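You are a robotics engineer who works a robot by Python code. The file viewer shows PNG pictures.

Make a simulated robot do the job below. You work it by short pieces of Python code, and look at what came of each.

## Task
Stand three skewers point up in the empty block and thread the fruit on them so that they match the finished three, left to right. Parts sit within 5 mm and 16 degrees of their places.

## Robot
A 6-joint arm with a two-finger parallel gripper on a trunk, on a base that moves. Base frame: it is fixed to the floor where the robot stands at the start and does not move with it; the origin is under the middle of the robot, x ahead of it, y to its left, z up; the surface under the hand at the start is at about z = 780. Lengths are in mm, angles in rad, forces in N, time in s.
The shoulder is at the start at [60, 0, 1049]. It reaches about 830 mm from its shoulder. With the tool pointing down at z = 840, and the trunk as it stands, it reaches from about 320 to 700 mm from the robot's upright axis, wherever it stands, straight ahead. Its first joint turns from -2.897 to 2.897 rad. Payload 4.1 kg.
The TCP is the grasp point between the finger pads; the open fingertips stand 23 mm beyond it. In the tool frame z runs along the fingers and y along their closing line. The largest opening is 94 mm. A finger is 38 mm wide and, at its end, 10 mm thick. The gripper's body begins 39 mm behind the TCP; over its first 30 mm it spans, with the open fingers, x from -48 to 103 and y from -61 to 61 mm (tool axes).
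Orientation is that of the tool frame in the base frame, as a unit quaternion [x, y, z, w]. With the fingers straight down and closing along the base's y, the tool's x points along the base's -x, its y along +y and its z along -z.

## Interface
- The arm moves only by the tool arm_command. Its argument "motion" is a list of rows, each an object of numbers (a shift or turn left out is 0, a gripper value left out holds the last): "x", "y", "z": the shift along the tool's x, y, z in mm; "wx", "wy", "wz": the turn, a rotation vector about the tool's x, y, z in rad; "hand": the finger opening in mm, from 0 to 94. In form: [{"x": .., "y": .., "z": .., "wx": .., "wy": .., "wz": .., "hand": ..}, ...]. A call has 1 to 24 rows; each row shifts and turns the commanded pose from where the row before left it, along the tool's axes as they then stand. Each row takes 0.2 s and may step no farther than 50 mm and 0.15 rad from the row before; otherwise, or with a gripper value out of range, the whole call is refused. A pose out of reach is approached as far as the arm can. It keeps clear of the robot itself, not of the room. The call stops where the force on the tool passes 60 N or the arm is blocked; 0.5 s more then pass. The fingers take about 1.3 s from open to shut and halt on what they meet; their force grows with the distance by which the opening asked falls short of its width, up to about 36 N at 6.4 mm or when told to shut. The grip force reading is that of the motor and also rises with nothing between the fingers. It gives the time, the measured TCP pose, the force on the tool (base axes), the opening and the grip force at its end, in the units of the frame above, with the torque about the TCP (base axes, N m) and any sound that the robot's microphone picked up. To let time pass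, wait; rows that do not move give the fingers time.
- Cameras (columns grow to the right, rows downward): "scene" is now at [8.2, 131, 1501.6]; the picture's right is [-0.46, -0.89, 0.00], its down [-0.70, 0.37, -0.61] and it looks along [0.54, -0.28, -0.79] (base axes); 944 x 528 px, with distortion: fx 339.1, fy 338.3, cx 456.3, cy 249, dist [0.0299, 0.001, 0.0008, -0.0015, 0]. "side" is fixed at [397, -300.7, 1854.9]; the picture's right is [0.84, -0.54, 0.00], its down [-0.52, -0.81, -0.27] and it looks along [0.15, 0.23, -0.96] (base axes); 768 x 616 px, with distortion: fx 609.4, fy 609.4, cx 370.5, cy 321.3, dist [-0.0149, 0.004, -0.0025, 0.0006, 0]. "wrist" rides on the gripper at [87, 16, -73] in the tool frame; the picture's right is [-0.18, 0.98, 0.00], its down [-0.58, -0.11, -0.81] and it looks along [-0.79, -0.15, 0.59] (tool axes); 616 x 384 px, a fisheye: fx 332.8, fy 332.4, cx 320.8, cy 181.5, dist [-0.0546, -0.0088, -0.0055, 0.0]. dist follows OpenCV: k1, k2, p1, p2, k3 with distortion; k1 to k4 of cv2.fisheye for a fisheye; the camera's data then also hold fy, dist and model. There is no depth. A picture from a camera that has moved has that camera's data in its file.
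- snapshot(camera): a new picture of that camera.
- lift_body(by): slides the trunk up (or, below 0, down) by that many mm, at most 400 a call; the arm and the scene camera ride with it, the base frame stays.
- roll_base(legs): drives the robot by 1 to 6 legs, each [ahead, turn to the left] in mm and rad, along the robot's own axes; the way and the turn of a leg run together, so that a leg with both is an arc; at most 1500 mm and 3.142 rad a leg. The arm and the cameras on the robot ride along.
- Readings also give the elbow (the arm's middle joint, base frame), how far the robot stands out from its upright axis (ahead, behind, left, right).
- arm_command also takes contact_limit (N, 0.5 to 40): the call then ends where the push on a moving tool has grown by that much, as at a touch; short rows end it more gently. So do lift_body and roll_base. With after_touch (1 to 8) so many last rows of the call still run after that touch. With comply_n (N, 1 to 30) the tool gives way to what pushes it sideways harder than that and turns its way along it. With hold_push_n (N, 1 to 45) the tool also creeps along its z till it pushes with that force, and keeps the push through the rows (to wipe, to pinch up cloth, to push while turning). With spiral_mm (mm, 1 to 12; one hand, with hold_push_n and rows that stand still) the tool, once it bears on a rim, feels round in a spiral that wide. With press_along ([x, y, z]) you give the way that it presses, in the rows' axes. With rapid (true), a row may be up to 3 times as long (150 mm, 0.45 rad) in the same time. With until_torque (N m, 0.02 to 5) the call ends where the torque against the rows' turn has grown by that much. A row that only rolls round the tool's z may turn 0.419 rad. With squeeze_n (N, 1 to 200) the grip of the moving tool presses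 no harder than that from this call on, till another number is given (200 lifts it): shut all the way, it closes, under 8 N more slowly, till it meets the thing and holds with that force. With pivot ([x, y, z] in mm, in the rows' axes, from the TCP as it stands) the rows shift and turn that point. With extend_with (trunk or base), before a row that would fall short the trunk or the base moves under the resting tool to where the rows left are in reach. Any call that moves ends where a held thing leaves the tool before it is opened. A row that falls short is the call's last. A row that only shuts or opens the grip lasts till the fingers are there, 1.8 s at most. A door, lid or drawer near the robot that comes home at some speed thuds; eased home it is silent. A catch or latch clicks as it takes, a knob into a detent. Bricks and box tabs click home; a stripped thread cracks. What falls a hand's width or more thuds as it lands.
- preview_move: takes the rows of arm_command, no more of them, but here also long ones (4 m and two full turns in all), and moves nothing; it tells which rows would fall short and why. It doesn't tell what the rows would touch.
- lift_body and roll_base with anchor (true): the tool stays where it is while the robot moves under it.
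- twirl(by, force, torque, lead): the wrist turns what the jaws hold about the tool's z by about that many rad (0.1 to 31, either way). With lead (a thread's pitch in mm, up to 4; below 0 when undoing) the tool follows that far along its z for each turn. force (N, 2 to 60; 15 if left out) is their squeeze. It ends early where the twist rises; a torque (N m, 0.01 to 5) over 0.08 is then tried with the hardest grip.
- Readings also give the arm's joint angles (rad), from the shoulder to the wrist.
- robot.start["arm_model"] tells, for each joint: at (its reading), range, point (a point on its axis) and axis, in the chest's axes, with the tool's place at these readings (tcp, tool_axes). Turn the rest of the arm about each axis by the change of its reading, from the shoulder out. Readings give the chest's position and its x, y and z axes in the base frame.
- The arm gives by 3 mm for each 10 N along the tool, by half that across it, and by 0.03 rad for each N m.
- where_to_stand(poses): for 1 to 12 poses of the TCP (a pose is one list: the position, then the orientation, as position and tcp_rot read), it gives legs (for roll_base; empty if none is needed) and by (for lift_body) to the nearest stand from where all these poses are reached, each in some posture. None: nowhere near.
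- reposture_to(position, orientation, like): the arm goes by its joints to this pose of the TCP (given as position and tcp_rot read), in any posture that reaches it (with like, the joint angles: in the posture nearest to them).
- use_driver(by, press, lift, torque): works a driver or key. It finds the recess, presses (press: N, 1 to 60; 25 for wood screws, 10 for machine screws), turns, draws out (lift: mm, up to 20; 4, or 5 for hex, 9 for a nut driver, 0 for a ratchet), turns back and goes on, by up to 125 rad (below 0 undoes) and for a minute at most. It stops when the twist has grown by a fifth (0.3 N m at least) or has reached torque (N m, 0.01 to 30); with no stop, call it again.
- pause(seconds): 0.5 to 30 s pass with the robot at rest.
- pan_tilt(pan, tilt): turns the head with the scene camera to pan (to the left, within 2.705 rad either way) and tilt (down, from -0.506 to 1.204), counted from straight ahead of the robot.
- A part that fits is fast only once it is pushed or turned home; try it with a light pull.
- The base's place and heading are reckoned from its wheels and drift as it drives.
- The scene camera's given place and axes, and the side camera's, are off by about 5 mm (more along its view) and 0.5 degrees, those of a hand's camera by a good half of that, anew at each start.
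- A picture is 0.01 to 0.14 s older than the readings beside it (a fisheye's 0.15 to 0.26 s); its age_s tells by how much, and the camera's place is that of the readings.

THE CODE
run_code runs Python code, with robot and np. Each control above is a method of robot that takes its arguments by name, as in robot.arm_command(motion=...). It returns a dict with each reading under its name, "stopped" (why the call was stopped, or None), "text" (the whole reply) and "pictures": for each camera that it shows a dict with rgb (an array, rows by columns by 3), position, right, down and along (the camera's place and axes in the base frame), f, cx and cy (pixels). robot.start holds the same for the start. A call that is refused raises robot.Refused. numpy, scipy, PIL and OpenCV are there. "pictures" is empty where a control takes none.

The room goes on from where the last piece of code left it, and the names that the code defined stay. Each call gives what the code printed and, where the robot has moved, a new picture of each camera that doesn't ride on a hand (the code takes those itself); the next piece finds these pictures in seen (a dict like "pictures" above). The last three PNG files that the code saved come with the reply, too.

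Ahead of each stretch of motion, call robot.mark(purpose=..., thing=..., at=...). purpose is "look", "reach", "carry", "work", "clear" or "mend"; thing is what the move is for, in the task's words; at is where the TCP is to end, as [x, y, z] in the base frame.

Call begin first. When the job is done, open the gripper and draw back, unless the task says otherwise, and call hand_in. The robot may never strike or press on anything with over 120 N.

Request:
begin()

```text
The code runs in /workdir/runs/start0.
t: 0.0
position: [321.0, -264.0, 1039.8]
tcp_rot: [0.0, 1.0, 0.0, 0.0]
force: [-0.2, -0.2, -0.4]
moment: [-0.02, -0.02, -0.03]
grip_width: 93.8
grasp_force: 0.0
joint angles: [0.796, 0.089, 0.0, 2.018, 0.0, 1.033, -0.796]
elbow: [102.9, -44.7, 1356.3]
trunk travel left (down, up): [-479.0, 111.0]
robot x, y, heading: [-5.2, -0.3, 0.001]
stands out: [375.0, 255.0, 268.0, 327.0]
chest position: [0.3, -0.1, 1049.2]
chest axes: [[1.0, 0.0, 0.0], [0.0, 1.0, 0.0], [0.0, 0.0, 1.0]]
head pan, tilt: [-0.478, 0.916]
at 0 s; pictures: scene, side
```

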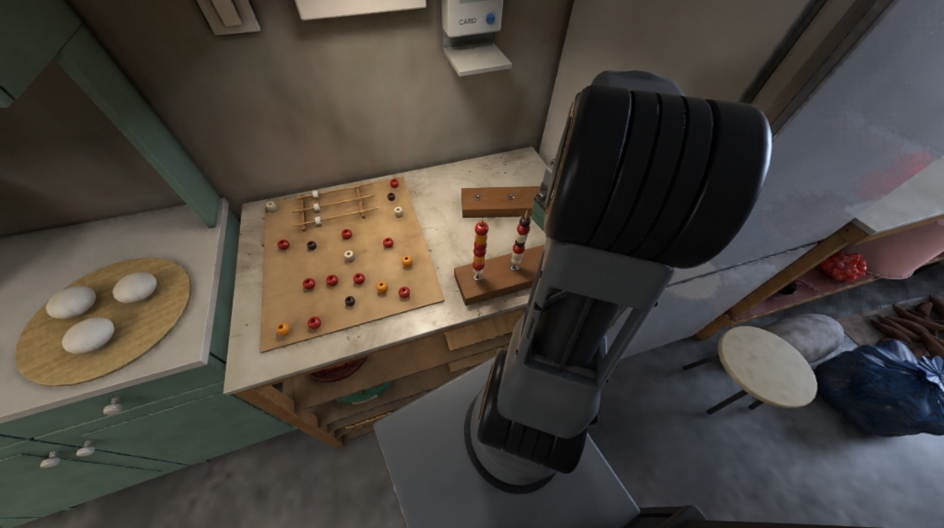

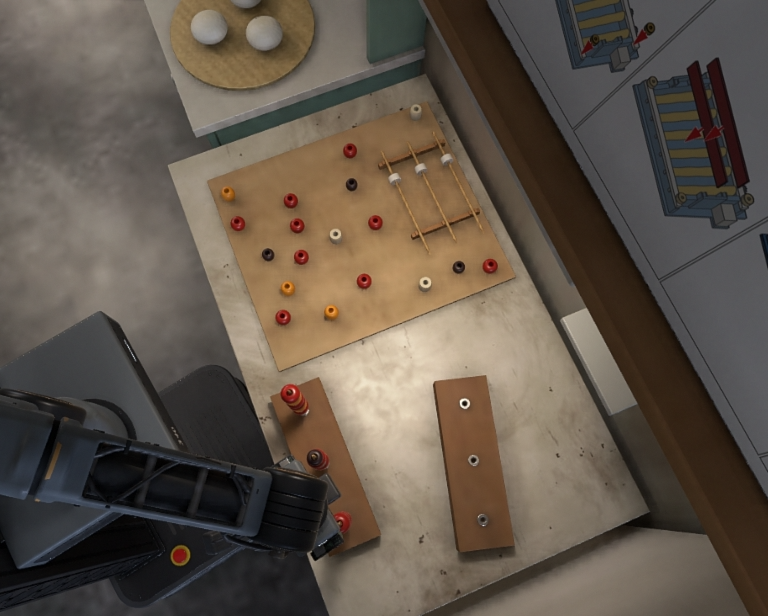

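```python
from PIL import Image
import cv2, json
s=robot.start
print(s.keys())
for k,v in s.items():
    if k not in ('pictures','text'): print(k,v)
for k,v in s['pictures'].items(): print(k,{a:b for a,b in v.items() if a!='rgb'})
w=robot.snapshot(camera='wrist')
print(w.keys())
W=w['pictures']['wrist']
print({a:b for a,b in W.items() if a!='rgb'})
def crop(p,box,sc,name):
    im=Image.fromarray(p['rgb']).crop(box)
    im=im.resize((int(im.width*sc),int(im.height*sc)),Image.BICUBIC); im.save(name)
crop(W,(0,0,616,384),2,'w.png')
crop(s['pictures']['scene'],(240,150,580,370),4,'sc.png')
crop(s['pictures']['side'],(190,80,560,580),2.6,'si.png')
```

```text
dict_keys(['stopped', 'text', 't', 'position', 'tcp_rot', 'force', 'moment', 'grip_width', 'grasp_force', 'joint angles', 'elbow', 'trunk travel left (down, up)', 'robot x, y, heading', 'stands out', 'chest position', 'chest axes', 'head pan, tilt', 'pictures', 'arm_model'])
stopped None
t 0.0
position [321.0, -264.0, 1039.8]
tcp_rot [0.0, 1.0, 0.0, 0.0]
force [-0.2, -0.2, -0.4]
moment [-0.02, -0.02, -0.03]
grip_width 93.8
grasp_force 0.0
joint angles [0.796, 0.089, 0.0, 2.018, 0.0, 1.033, -0.796]
elbow [102.9, -44.7, 1356.3]
trunk travel left (down, up) [-479.0, 111.0]
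robot x, y, heading [-5.2, -0.3, 0.001]
stands out [375.0, 255.0, 268.0, 327.0]
chest position [0.3, -0.1, 1049.2]
chest axes [[1.0, 0.0, 0.0], [0.0, 1.0, 0.0], [0.0, 0.0, 1.0]]
head pan, tilt [-0.478, 0.916]
arm_model {'at': [0.79587, 0.08988, 0.0, 2.01778, 0.0, 1.03393, -0.79587], 'range': [[-2.86234, 2.86234], [-1.46608, 2.05949], [0.0, 0.0], [0.03491, 2.56563], [-2.86234, 2.86234], [-2.00713, 2.00713], [-3.00197, 3.00197]], 'point': [[60.0, 0.0, -160.8], [60.0, 0.0, 0.1], [65.9, -6.0, 93.3], [104.9, -45.8, 307.7], [182.6, -125.2, 283.7], [320.4, -265.8, 166.6], [320.4, -265.9, 96.6]], 'axis': [[0.0, 0.0, -1.0], [0.7145, 0.6997, 0.0], [0.0, 0.0, 0.0], [0.7145, 0.6997, 0.0], [0.6012, -0.614, -0.5115], [0.7144, 0.6997, -0.0001], [0.0, -0.0001, -1.0]], 'slides': [False, False, False, False, False, False, False], 'tcp': [320.4, -265.9, -10.4], 'tool_axes': [[-1.0, -0.0001, 0.0], [-0.0001, 1.0, -0.0001], [0.0, -0.0001, -1.0]]}
scene {'position': array([   8.2,  131. , 1501.6]), 'right': array([-0.4609, -0.8874,  0.    ]), 'down': array([-0.7036,  0.3655, -0.6094]), 'along': array([ 0.5408, -0.2809, -0.7929]), 'f': 339.1, 'cx': 456.3, 'cy': 249.0, 'fy': 338.3, 'dist': array([ 0.0299,  0.001 ,  0.0008, -0.0015,  0.    ]), 'model': 'radial', 'age_s': 0.12}
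wrist {'position': array([ 233. , -249.3, 1111.1]), 'right': array([ 1.835e-01,  9.830e-01, -3.000e-04]), 'down': array([ 0.5818, -0.1084,  0.8061]), 'along': array([ 0.7923, -0.1481, -0.5918]), 'f': 332.8, 'cx': 320.8, 'cy': 181.5, 'fy': 332.4, 'dist': array([-0.0546, -0.0088, -0.0055,  0.    ]), 'model': 'fisheye', 'age_s': 0.252}
side {'position': array([ 397. , -300.7, 1854.9]), 'right': array([ 0.8418, -0.5398,  0.    ]), 'down': array([-0.5193, -0.8099, -0.2729]), 'along': array([ 0.1473,  0.2297, -0.962 ]), 'f': 609.4, 'cx': 370.5, 'cy': 321.3, 'fy': 609.4, 'dist': array([-0.0149,  0.004 , -0.0025,  0.0006,  0.    ]), 'model': 'radial', 'age_s': 0.117}
dict_keys(['stopped', 'text', 'taken', 'pictures'])
{'position': array([ 233. , -249.3, 1111.1]), 'right': array([ 1.835e-01,  9.830e-01, -3.000e-04]), 'down': array([ 0.5818, -0.1084,  0.8061]), 'along': array([ 0.7923, -0.1481, -0.5918]), 'f': 332.8, 'cx': 320.8, 'cy': 181.5, 'fy': 332.4, 'dist': array([-0.0546, -0.0088, -0.0055,  0.    ]), 'model': 'fisheye', 'age_s': 0.252}
at 0 s; pictures: w.png, sc.png, si.png
```

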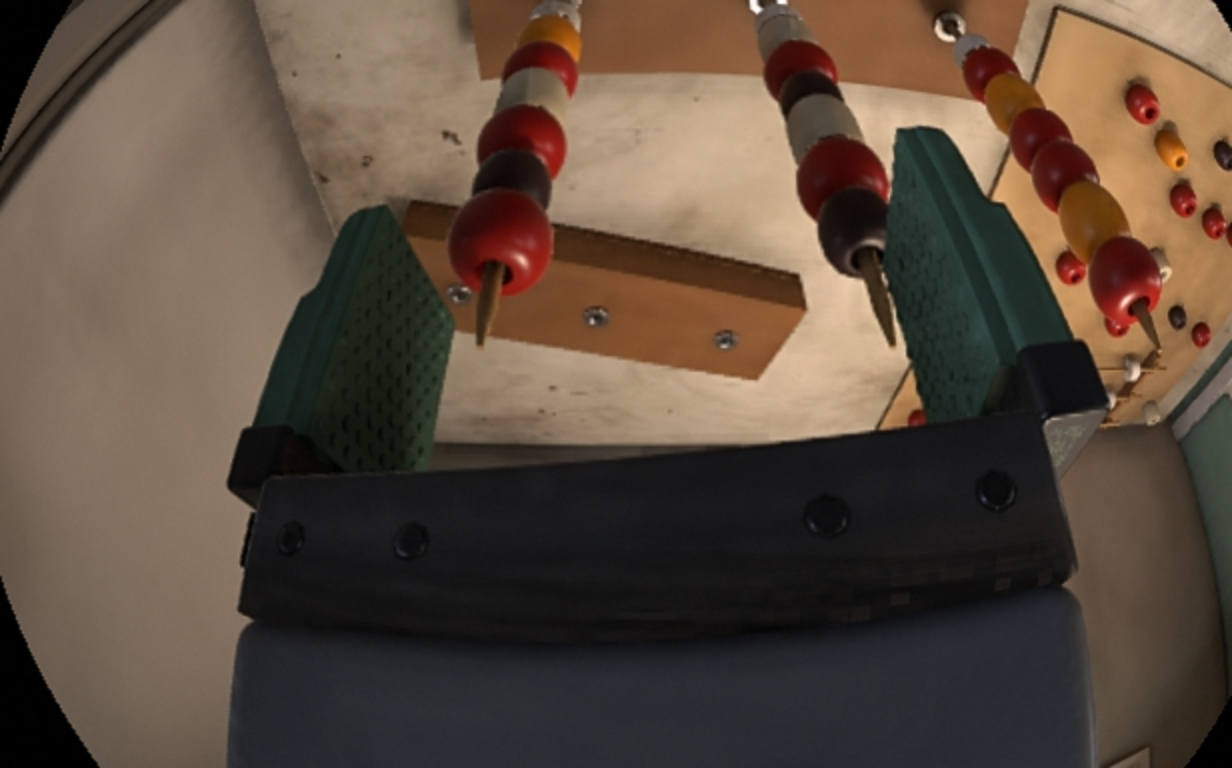

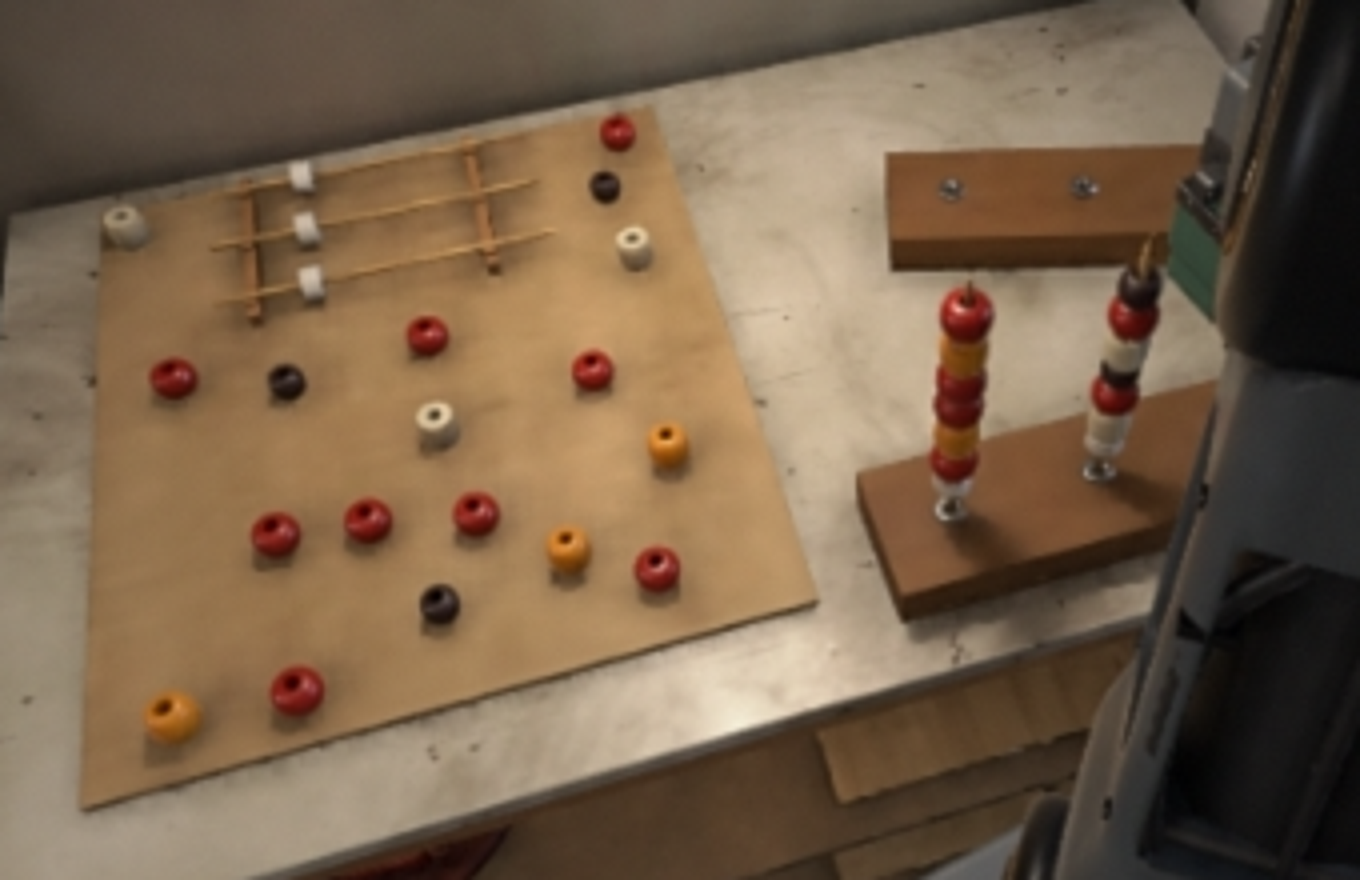

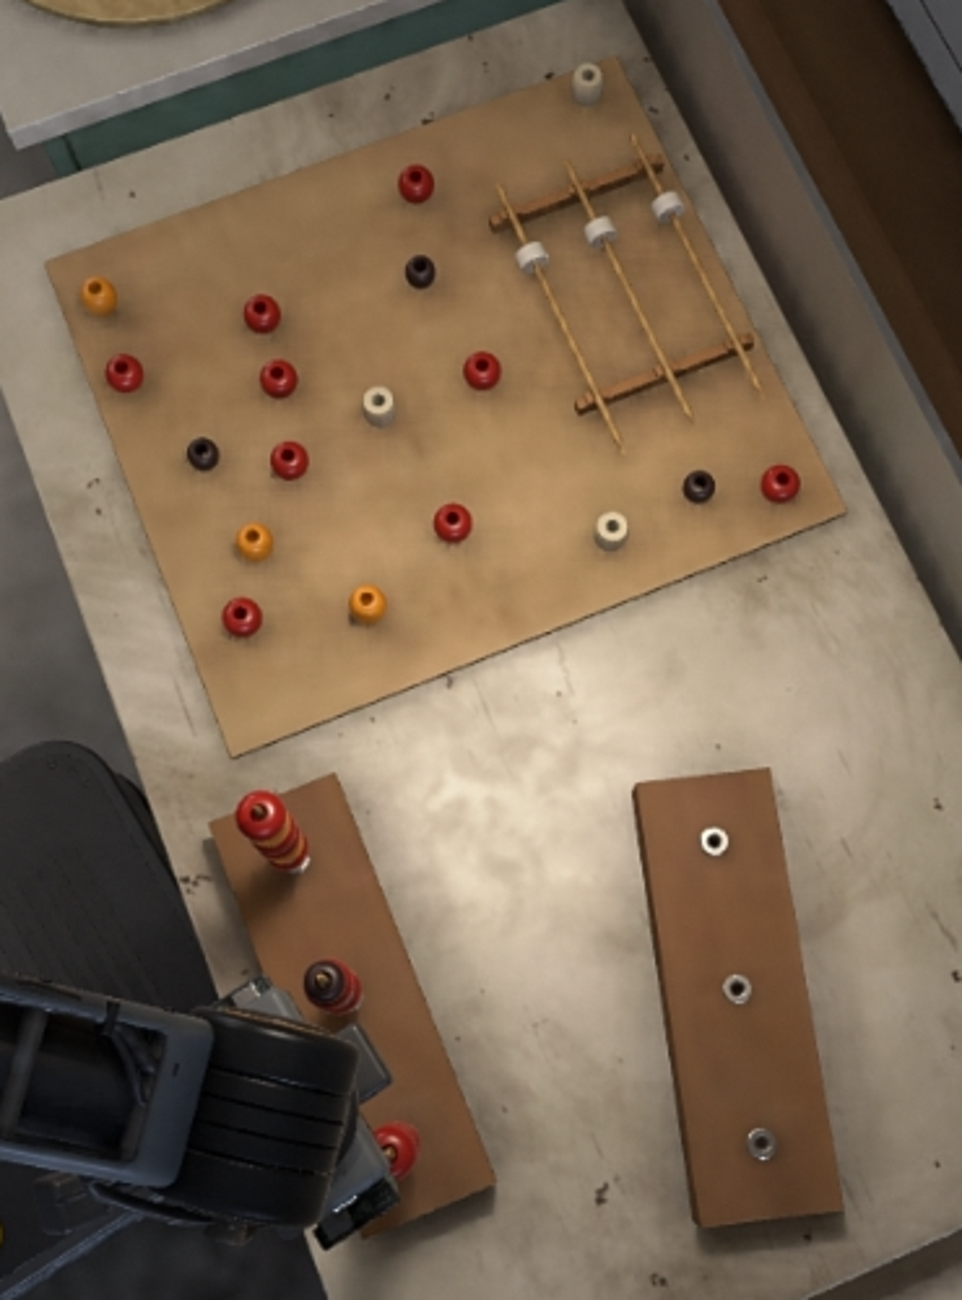

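```python
from scipy.spatial.transform import Rotation as Rot
from scipy.optimize import least_squares
np.set_printoptions(precision=2,suppress=True,linewidth=150)
def Rc(p): 
    M=np.array([p['right'],p['down'],p['along']],float)
    U,_,Vt=np.linalg.svd(M); return U@Vt
def Kmat(p): return np.array([[p['f'],0,p['cx']],[0,p.get('fy',p['f']),p['cy']],[0,0,1.]])
def proj(p,X):
    X=np.atleast_2d(np.array(X,float)); Y=(X-p['position'])@Rc(p).T
    if p['model']=='fisheye':
        r=np.hypot(Y[:,0],Y[:,1]); th=np.arctan2(r,Y[:,2]); k=p['dist']
        td=th*(1+k[0]*th**2+k[1]*th**4+k[2]*th**6+k[3]*th**8)
        u=np.c_[p['f']*td*Y[:,0]/np.maximum(r,1e-9)+p['cx'],p['fy']*td*Y[:,1]/np.maximum(r,1e-9)+p['cy']]
    else:
        u=cv2.projectPoints(Y.reshape(-1,1,3),np.zeros(3),np.zeros(3),Kmat(p),np.array(p['dist'],float))[0].reshape(-1,2)
    return u if len(u)>1 else u[0]
def ray(p,uv):
    if p['model']=='fisheye':
        a=(uv[0]-p['cx'])/p['f']; b=(uv[1]-p['cy'])/p['fy']; td=np.hypot(a,b); th=td; k=p['dist']
        for _ in range(30): th=td/(1+k[0]*th**2+k[1]*th**4+k[2]*th**6+k[3]*th**8)
        d=np.array([np.sin(th)*a/td,np.sin(th)*b/td,np.cos(th)])
    else:
        n=cv2.undistortPoints(np.array([[uv]],float),Kmat(p),np.array(p['dist'],float))[0,0]; d=np.array([n[0],n[1],1.])
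    d=Rc(p).T@d; return d/np.linalg.norm(d)
def onz(p,uv,z):
    d=ray(p,uv); return p['position']+d*(z-p['position'][2])/d[2]
def tri(obs):
    A=np.zeros((3,3));b=np.zeros(3)
    for p,uv in obs:
        d=ray(p,uv);M=np.eye(3)-np.outer(d,d);A+=M;b+=M@p['position']
    X=np.linalg.solve(A,b)
    return X,[round(float(np.linalg.norm(np.cross(X-p['position'],ray(p,uv)))),1) for p,uv in obs]
SC=s['pictures']['scene'];SI=s['pictures']['side'];W0=W
sc=lambda x,y:(240+(x+.5)/4-.5,150+(y+.5)/4-.5)
si=lambda x,y:(190+(x+.5)/2.6-.5,80+(y+.5)/2.6-.5)
wi=lambda x,y:((x+.5)/2-.5,(y+.5)/2-.5)
pts={'O1':((173,717),(98,296)),'R1':((297,690),(125,373)),'D1':((439,604),(203,454)),'R2':((275,535),(262,313)),'R3':((367,521),(279,379)),'R4':((476,513),(289,460)),
'O2':((568,549),(254,542)),'R5':((657,568),(242,617)),'O3':((667,444),(367,604)),'W1':((436,423),(379,406)),'R6':((592,370),(453,523)),'R7':((427,335),(482,370)),
'D2':((286,381),(420,272)),'R8':((173,378),(416,183)),'W2':((125,226),(587,83)),'W3':((633,247),(611,531)),'D3':((605,186),(699,486)),'R9':((618,132),(781,483)),
'col1':((311,283),(532,257)),'col2':((306,229),(600,231)),'col3':((301,177),(668,207)),
'b1':((219,303),(500,185)),'b2':((211,247),(568,162)),'p1':((557,231),(623,451)),'p2':((538,181),(692,420)),
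'bc1':((81,808),(46,262)),'bc2':((817,602),(233,757)),'bc3':((652,104),(845,513)),
'h1':((951,188),(714,841)),'h2':((1084,187),(737,989)),'t1':((969,283),(257,810)),
'blkNL':((892,238),(637,784)),'blkFL':((887,153),(769,768))}
P={}
for k,(a,b) in pts.items():
    X,e=tri([(SC,sc(*a)),(SI,si(*b))]);P[k]=X;print(k,X,e)
for k,a,b in [('h1',(724,340),(714,841)),('h2',(596,317),(737,989)),('h3',(459,294),(761,1143)),('t1',(1159,350),(257,810)),('t2',(893,347),(322,978)),('t3',(480,347),(388,1153))]:
    print(k,tri([(W0,wi(*a)),(SI,si(*b))]))
```

```text
O1 [466.63 319.16 794.94] [3.2, 3.2]
R1 [453.6  256.43 790.84] [3.5, 3.5]
D1 [470.16 170.59 790.53] [3.6, 3.6]
R2 [562.96 244.47 790.  ] [3.6, 3.6]
R3 [546.72 192.35 790.09] [4.2, 4.2]
R4 [519.83 132.11 792.98] [3.7, 3.7]
O2 [467.02  91.   796.15] [3.8, 3.8]
R5 [431.94  48.54 793.32] [3.5, 3.5]
O3 [510.37   8.75 797.83] [4.2, 4.2]
W1 [596.56 133.15 794.47] [4.5, 4.5]
R6 [593.99  28.8  792.08] [4.3, 4.3]
R7 [675.28 117.4  791.36] [3.9, 3.9]
D2 [679.91 210.56 789.82] [4.3, 4.3]
R8 [717.1  275.69 789.47] [4.0, 4.0]
W2 [875.17 278.5  790.65] [4.8, 4.8]
W3 [684.89 -37.04 794.49] [4.8, 4.8]
D3 [757.84 -42.29 790.4 ] [4.3, 4.3]
R9 [808.29 -72.42 791.62] [4.3, 4.3]
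col1 [756.13 174.44 793.44] [4.6, 4.6]
col2 [811.04 165.03 793.04] [4.4, 4.4]
col3 [865.79 154.69 793.4 ] [5.1, 5.1]
b1 [767.71 236.09 793.71] [2.6, 2.6]
b2 [823.99 228.15 792.12] [5.1, 5.1]
p1 [724.76   7.04 795.94] [3.3, 3.3]
p2 [781.12   1.12 794.73] [4.2, 4.2]
bc1 [448.35 377.14 775.07] [3.2, 3.2]
bc2 [376.03 -29.89 775.79] [3.4, 3.4]
bc3 [ 838.84 -112.72  780.28] [5.6, 5.6]
h1 [ 615.87 -258.26  814.14] [4.4, 4.4]
h2 [ 573.57 -344.96  813.02] [4.1, 4.1]
t1 [ 377.61 -120.7  1013.7 ] [3.7, 3.7]
blkNL [ 595.46 -198.92  809.11] [4.4, 4.4]
blkFL [ 676.3  -237.77  807.75] [4.3, 4.3]
h1 (array([ 612.87, -260.82,  814.29]), [0.8, 0.8])
h2 (array([ 570.89, -346.37,  814.18]), [1.5, 1.5])
h3 (array([ 529.06, -432.53,  813.78]), [1.0, 1.0])
t1 (array([ 373.97, -123.33, 1022.23]), [2.4, 2.4])
t2 (array([ 358.46, -215.61, 1020.76]), [2.7, 2.7])
t3 (array([ 342.5 , -308.93, 1019.14]), [1.1, 1.1])
at 0 s; pictures: none, as the robot has not moved
```

```python
print(s['text'])
for n,uv in [('tFL',(168,165)),('tBL',(425,74)),('tBR',(650,513)),('tF',(329,614)),('tF2',(250,400))]:
    print(n,onz(SI,uv,778))
for z in (100,200,300):
    print(z,[onz(SI,uv,z).round() for uv in [(213,366),(240,378),(268,450),(140,606),(115,590),(160,393),(230,560)]])
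for z in (850,888):
    print(z,[onz(SI,uv,z).round() for uv in [(101,312),(0,367),(185,445),(22,565)]])
crop(SI,(0,280,400,616),3,'si.png')
crop(SC,(180,250,700,528),2.5,'sc.png')
dn=[0,1,0,0]
for name,poses in [('W2',[[875,278,806]+dn]),('R9',[[808,-72,806]+dn]),('col3',[[866,155,806]+dn]),('all',[[875,278,806]+dn,[808,-72,806]+dn,[529,-432,1060]+dn,[615,-259,1060]+dn]),('near',[[717,275,806]+dn,[808,-72,806]+dn,[529,-432,1060]+dn,[615,-259,1060]+dn,[432,48,806]+dn])]:
    r=robot.where_to_stand(poses=poses);print(name,r)
```

```text
t: 0.0
position: [321.0, -264.0, 1039.8]
tcp_rot: [0.0, 1.0, 0.0, 0.0]
force: [-0.2, -0.2, -0.4]
moment: [-0.02, -0.02, -0.03]
grip_width: 93.8
grasp_force: 0.0
joint angles: [0.796, 0.089, 0.0, 2.018, 0.0, 1.033, -0.796]
elbow: [102.9, -44.7, 1356.3]
trunk travel left (down, up): [-479.0, 111.0]
robot x, y, heading: [-5.2, -0.3, 0.001]
stands out: [375.0, 255.0, 268.0, 327.0]
chest position: [0.3, -0.1, 1049.2]
chest axes: [[1.0, 0.0, 0.0], [0.0, 1.0, 0.0], [0.0, 0.0, 1.0]]
head pan, tilt: [-0.478, 0.916]
tFL [397.25 444.29 778.  ]
tBL [944.82 344.24 778.  ]
tBR [ 777.68 -583.98  778.  ]
tF [ 237.86 -423.72  778.  ]
tF2 [303.37 -50.45 778.  ]
100 [array([202., 253., 100.]), array([252., 179., 100.]), array([217., -44., 100.]), array([-277., -215.,  100.]), array([-315., -143.,  100.]), array([ 34., 266., 100.]), array([ -17., -242.,  100.])]
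200 [array([213., 221., 200.]), array([260., 152., 200.]), array([227., -59., 200.]), array([-238., -219.,  200.]), array([-275., -152.,  200.]), array([ 54., 233., 200.]), array([   6., -246.,  200.])]
300 [array([225., 190., 300.]), array([268., 124., 300.]), array([237., -73., 300.]), array([-200., -224.,  300.]), array([-234., -161.,  300.]), array([ 75., 201., 300.]), array([  30., -249.,  300.])]
850 [array([168., 204., 850.]), array([-20., 209., 850.]), array([184., -74., 850.]), array([-117., -101.,  850.])]
888 [array([176., 185., 888.]), array([ -4., 189., 888.]), array([192., -83., 888.]), array([ -98., -108.,  888.])]
W2 {'stopped': None, 'text': 'legs: None\nby: None', 'legs': None, 'by': None, 'pictures': {}}
R9 {'stopped': None, 'text': 'legs: None\nby: None', 'legs': None, 'by': None, 'pictures': {}}
col3 {'stopped': None, 'text': 'legs: None\nby: None', 'legs': None, 'by': None, 'pictures': {}}
all {'stopped': None, 'text': 'legs: None\nby: None', 'legs': None, 'by': None, 'pictures': {}}
near {'stopped': None, 'text': 'legs: None\nby: None', 'legs': None, 'by': None, 'pictures': {}}
at 0 s; pictures: scene, side, si.png, sc.png
```

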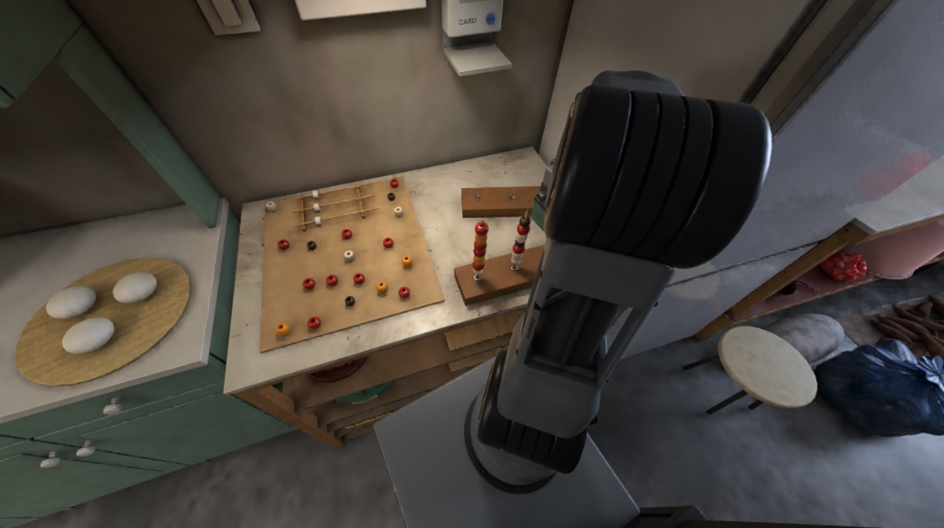

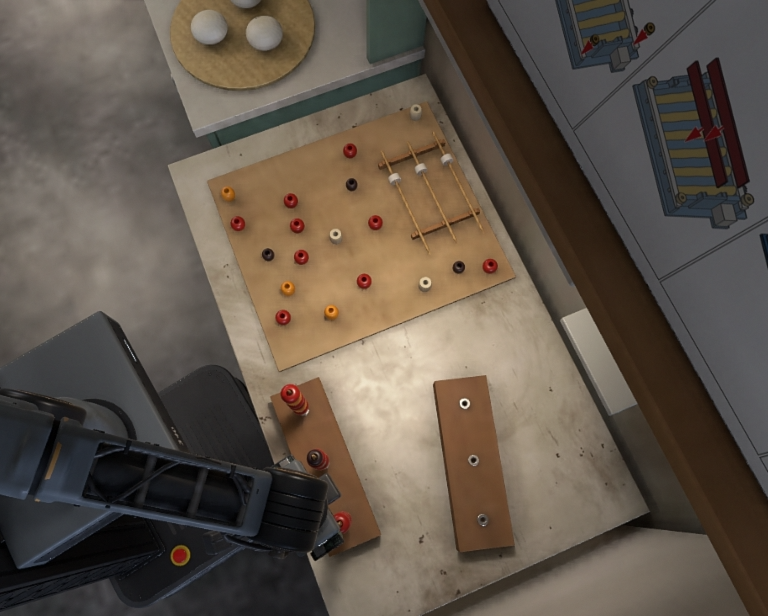

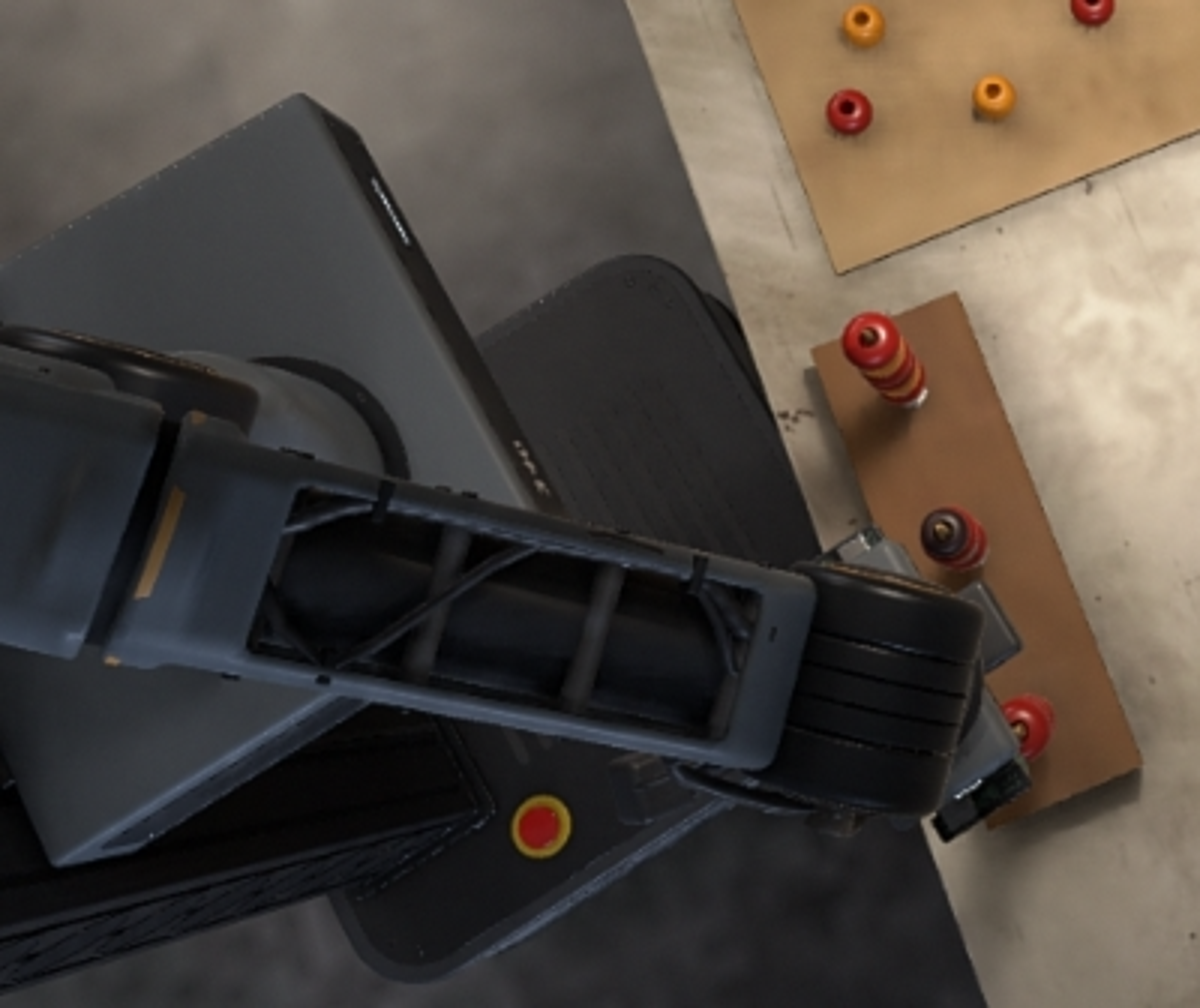

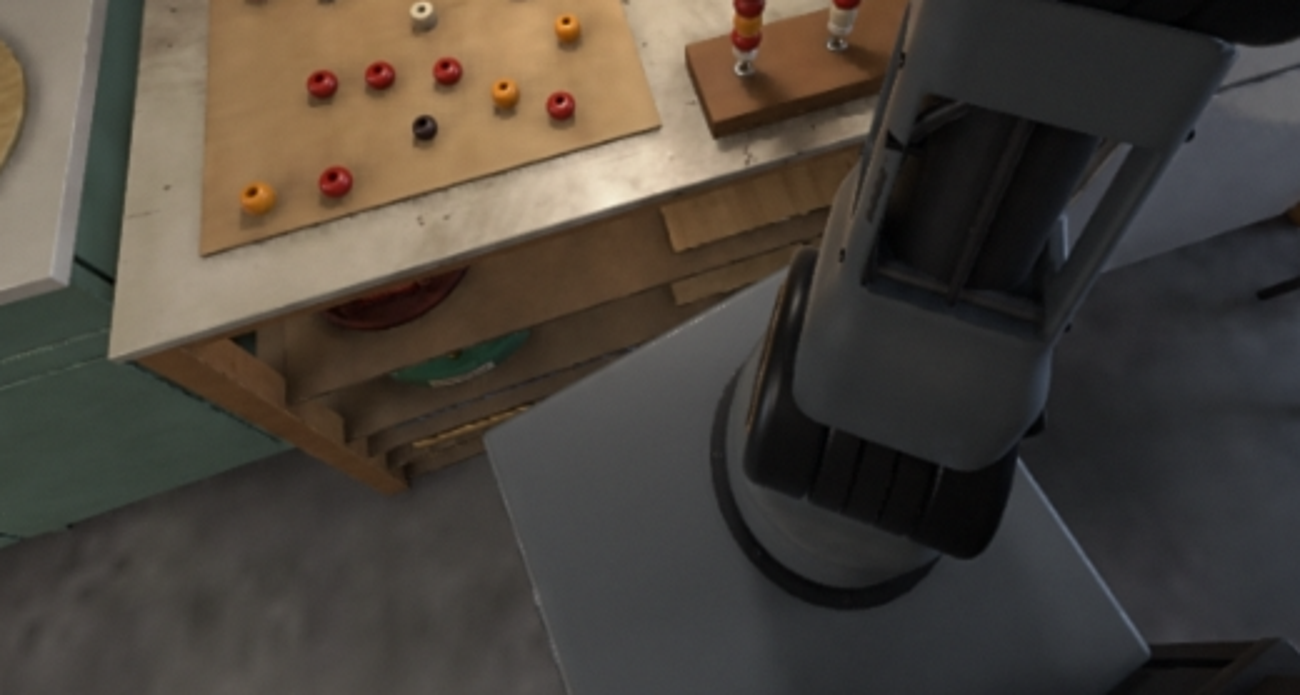

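```python
A=np.radians(-10.4); U=np.array([np.cos(A),np.sin(A),0]); V=np.array([-np.sin(A),np.cos(A),0]); Z=np.array([0,0,1.])
def uv(X): return np.array([X@U,X@V,X[2]])
def xy(u,v,z): return u*U+v*V+z*Z
for n,p,z in [('foot',(340,447),0),('tFL',(224,394),778),('tF',(480,320),778),('tBL',(242,203),778),('tBR',(531,147),778)]:
    print(n,uv(onz(SC,p,z)))
for u_ in (720,740,760,780,800):
  for v_ in (0,300):
    q=(Rot.from_rotvec([0,0,A])*Rot.from_quat([0,1,0,0])).as_quat()
    r=robot.where_to_stand(poses=[list(xy(u_,v_,806))+list(q)]);print(u_,v_,r['legs'],r['by'])
crop(SC,(210,300,460,470),5,'sc.png')
crop(SC,(180,0,620,220),3,'sc2.png')
crop(SI,(380,0,768,616),2,'si.png')
```

```text
foot [305.77 494.64   0.  ]
tFL [302.86 516.15 778.  ]
tF [301.46 -24.32 778.  ]
tBL [866.91 522.6  778.  ]
tBR [ 870.02 -414.16  778.  ]
720 0 None None
720 300 None None
740 0 None None
740 300 None None
760 0 None None
760 300 None None
780 0 None None
780 300 None None
800 0 None None
800 300 None None
at 0 s; pictures: scene, side, sc.png, sc2.png, si.png
```

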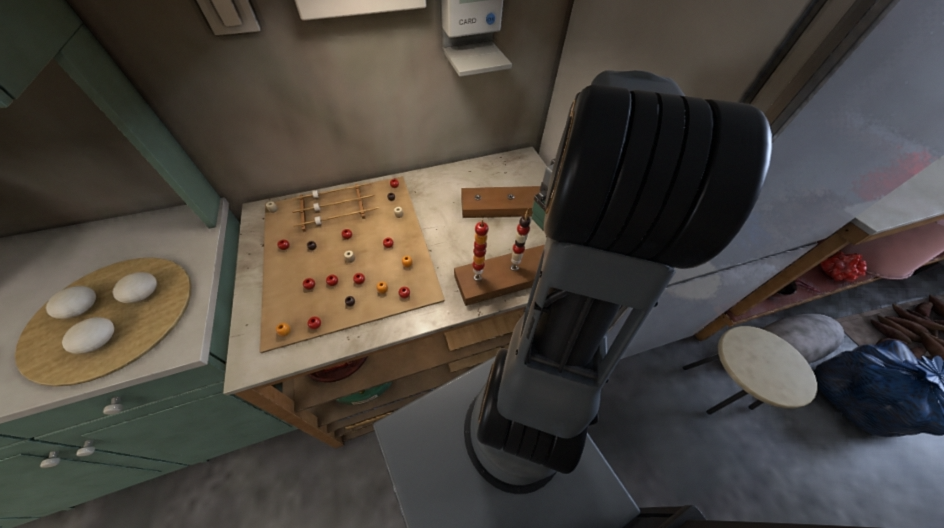

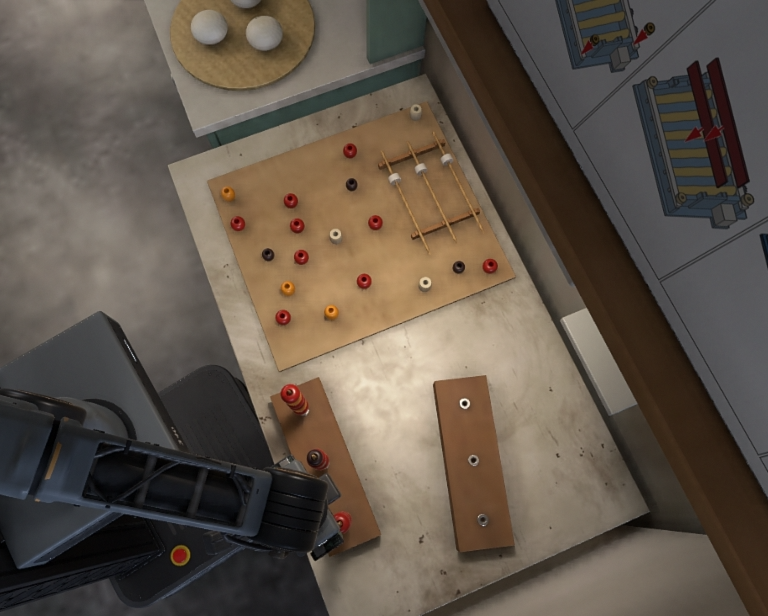

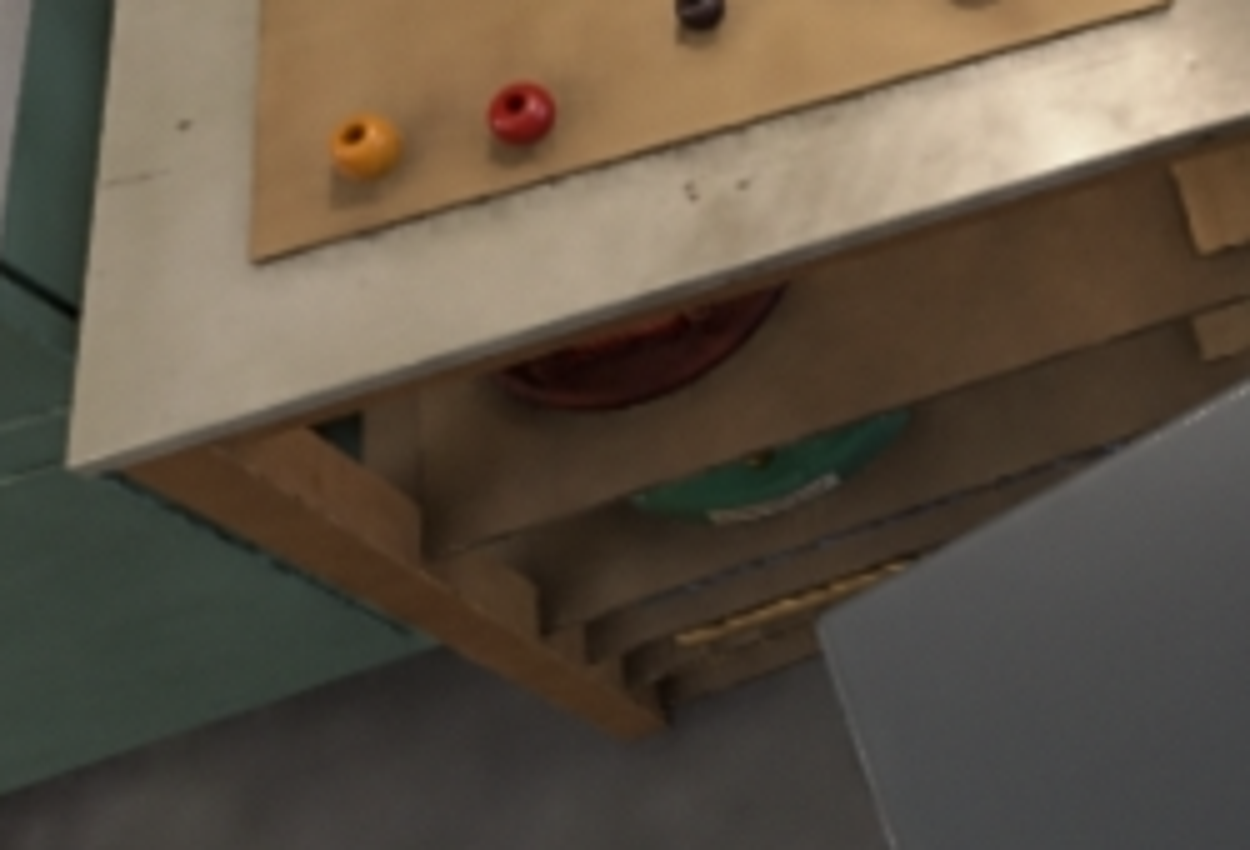

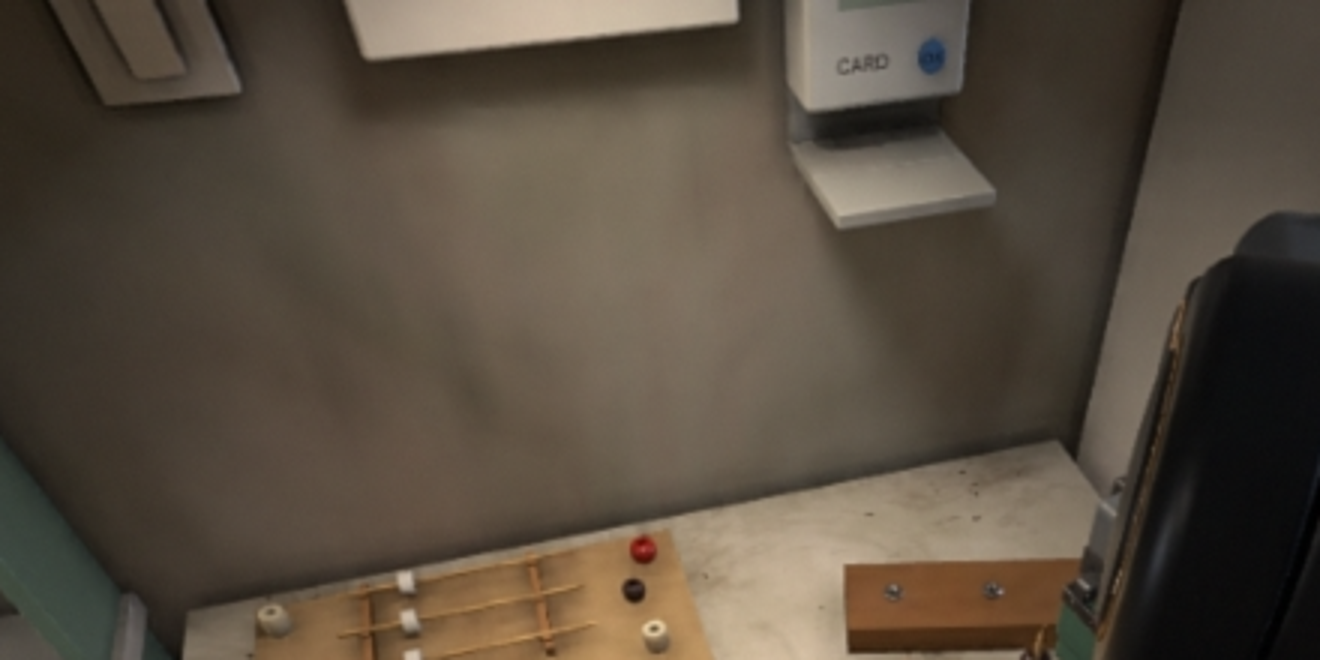

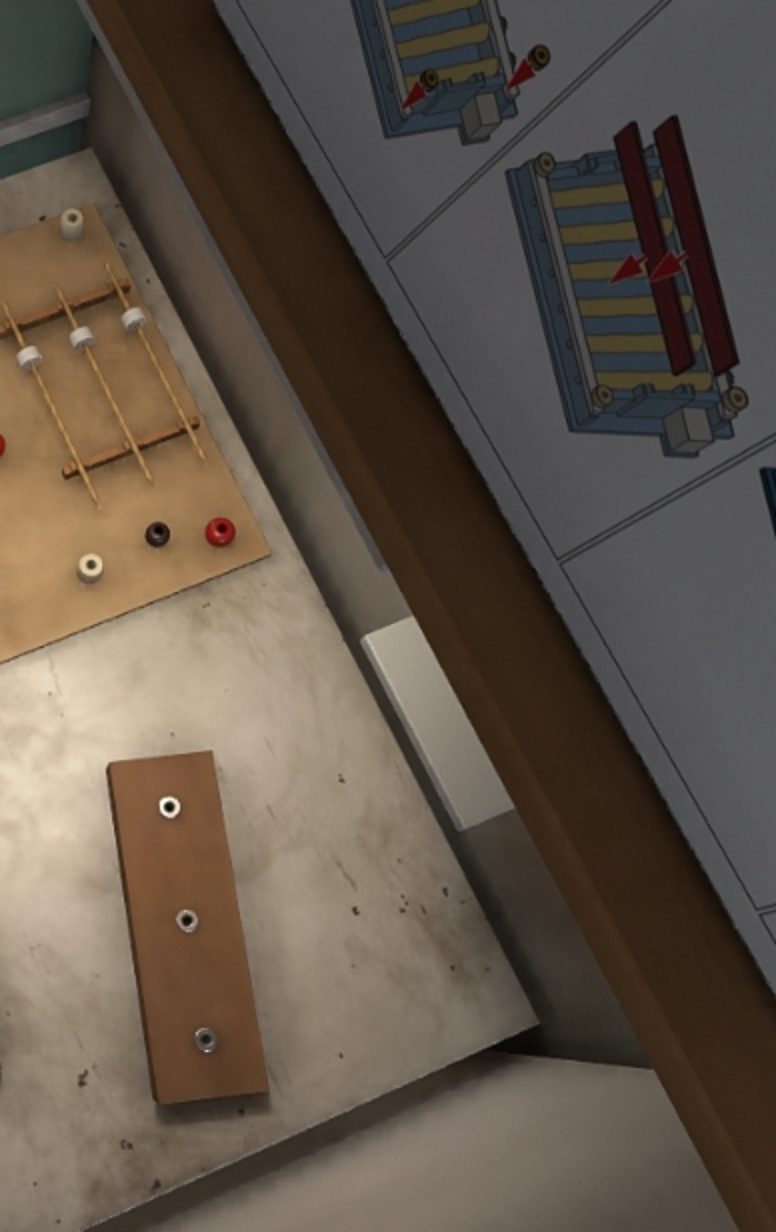

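```python
for n,a,b in [('shelfL',(459.3,72.7),(561,318)),('shelfR',(511.7,65.3),(610,415))]:
    X,e=tri([(SC,a),(SI,b)]);print(n,uv(X),e)
def onplane(p,px,n,c):
    d=ray(p,px); return p['position']+d*(c-p['position']@n)/(d@n)
# wall corner line: in scene (539,151)-(573,0); side (627,526)-(706,534)
def hor(p,px):
    d=ray(p,px); return p['position'][:2],d[:2]
def inter(a,b):
    t=np.linalg.solve(np.c_[a[1],-b[1]],b[0]-a[0]); return np.r_[a[0]+t[0]*a[1],0]
print('corner',uv(inter(hor(SC,(539,151)),hor(SI,(706,534)))),uv(inter(hor(SC,(573,2)),hor(SI,(640,527)))))
for n,p,px in [('shelf back',SC,(444,48)),('panel',SC,(302,20)),('panelR',SC,(426,7)),('sw',SC,(215,35)),('beam',SI,(590,308)),('beam2',SI,(425,0))]:
    print(n,uv(onplane(p,px,U,895)))
for u_ in (600,640,660,680,700,710):
  for v_ in (0,300):
    q=(Rot.from_rotvec([0,0,A])*Rot.from_quat([0,1,0,0])).as_quat()
    r=robot.where_to_stand(poses=[list(xy(u_,v_,806))+list(q)]);print(u_,v_,r['legs'],r['by'])
AM=s['arm_model']
def fk(q):
    T=np.eye(4)
    pts=[]
    for i in range(7):
        ax=np.array(AM['axis'][i]);pt=np.array(AM['point'][i])
        pts.append(T[:3,:3]@pt+T[:3,3])
        if i==2: continue
        R=Rot.from_rotvec(ax/np.linalg.norm(ax)*(q[i]-AM['at'][i])).as_matrix()
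        M=np.eye(4);M[:3,:3]=R;M[:3,3]=pt-R@pt;T=T@M
    return T[:3,:3]@np.array(AM['tcp'])+T[:3,3],T[:3,:3]@np.array(AM['tool_axes']).T,np.array(pts)
for q in ([0,0,0,0,0,0,0],[0,1.57,0,0.035,0,0,0],[0,1.57,0,0.2,0,0,0]):
    p,R,pts=fk(q);print(p,R.T.round(2).tolist());print(pts, np.linalg.norm(pts[5]-pts[1]))
```

```text
shelfL [ 746.93 -115.1  1125.1 ] [4.1, 4.1]
shelfR [ 746.68 -245.5  1124.45] [4.3, 4.3]
corner [ 978.77 -521.15    0.  ] [1034.36 -554.21    0.  ]
shelf back [ 895.   -116.45 1121.24]
panel [ 895.    199.65 1211.17]
panelR [ 895.    -76.13 1212.47]
sw [ 895.    376.8  1198.23]
beam [895.   -87.44 887.4 ]
beam2 [895.   594.72 881.12]
600 0 [] 0.0
600 300 [[0.0, 1.326], [309.2, 0.0], [0.0, -1.588]] 0.0
640 0 [] 0.0
640 300 [[0.0, 1.326], [309.2, 0.0], [0.0, -1.588]] 0.0
660 0 [] 0.0
660 300 [[0.0, 1.326], [309.2, 0.0], [0.0, -1.588]] 0.0
680 0 [[0.0, -1.571], [75.0, 0.0], [0.0, 1.309]] 0.0
680 300 [[0.0, 1.326], [309.2, 0.0], [0.0, -1.588]] 0.0
700 0 None None
700 300 None None
710 0 None None
710 300 None None
[ 59.94   0.03 826.02] [[1.0, -0.0, 0.0], [0.0, 1.0, -0.0], [-0.0, 0.0, 1.0]]
[[  60.      0.   -160.8 ]
 [  60.      0.      0.1 ]
 [  60.02    0.02   93.68]
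 [  96.27    0.04  312.22]
 [  60.07   -0.    419.95]
 [  60.01    0.08  649.02]
 [  59.94    0.01  719.02]] 648.9164748818779
[886.89   0.03 -17.18] [[-0.03, -0.0, -1.0], [-0.0, 1.0, -0.0], [1.0, 0.0, -0.03]]
[[  60.      0.   -160.8 ]
 [  60.      0.      0.1 ]
 [ 153.58    0.02    0.16]
 [ 372.14    0.04  -35.92]
 [ 481.06   -0.     -3.43]
 [ 709.99    0.08  -11.2 ]
 [ 779.95    0.02  -13.53]] 650.0863732642345
[ 882.97    0.03 -101.98] [[-0.2, -0.0, -0.98], [-0.0, 1.0, -0.0], [0.98, 0.0, -0.2]]
[[  60.      0.   -160.8 ]
 [  60.      0.      0.1 ]
 [ 153.58    0.02    0.16]
 [ 372.14    0.04  -35.92]
 [ 484.91   -0.    -21.76]
 [ 709.46    0.08  -67.03]
 [ 778.09    0.02  -80.81]] 652.9196357849919
at 0 s; pictures: scene, side
```

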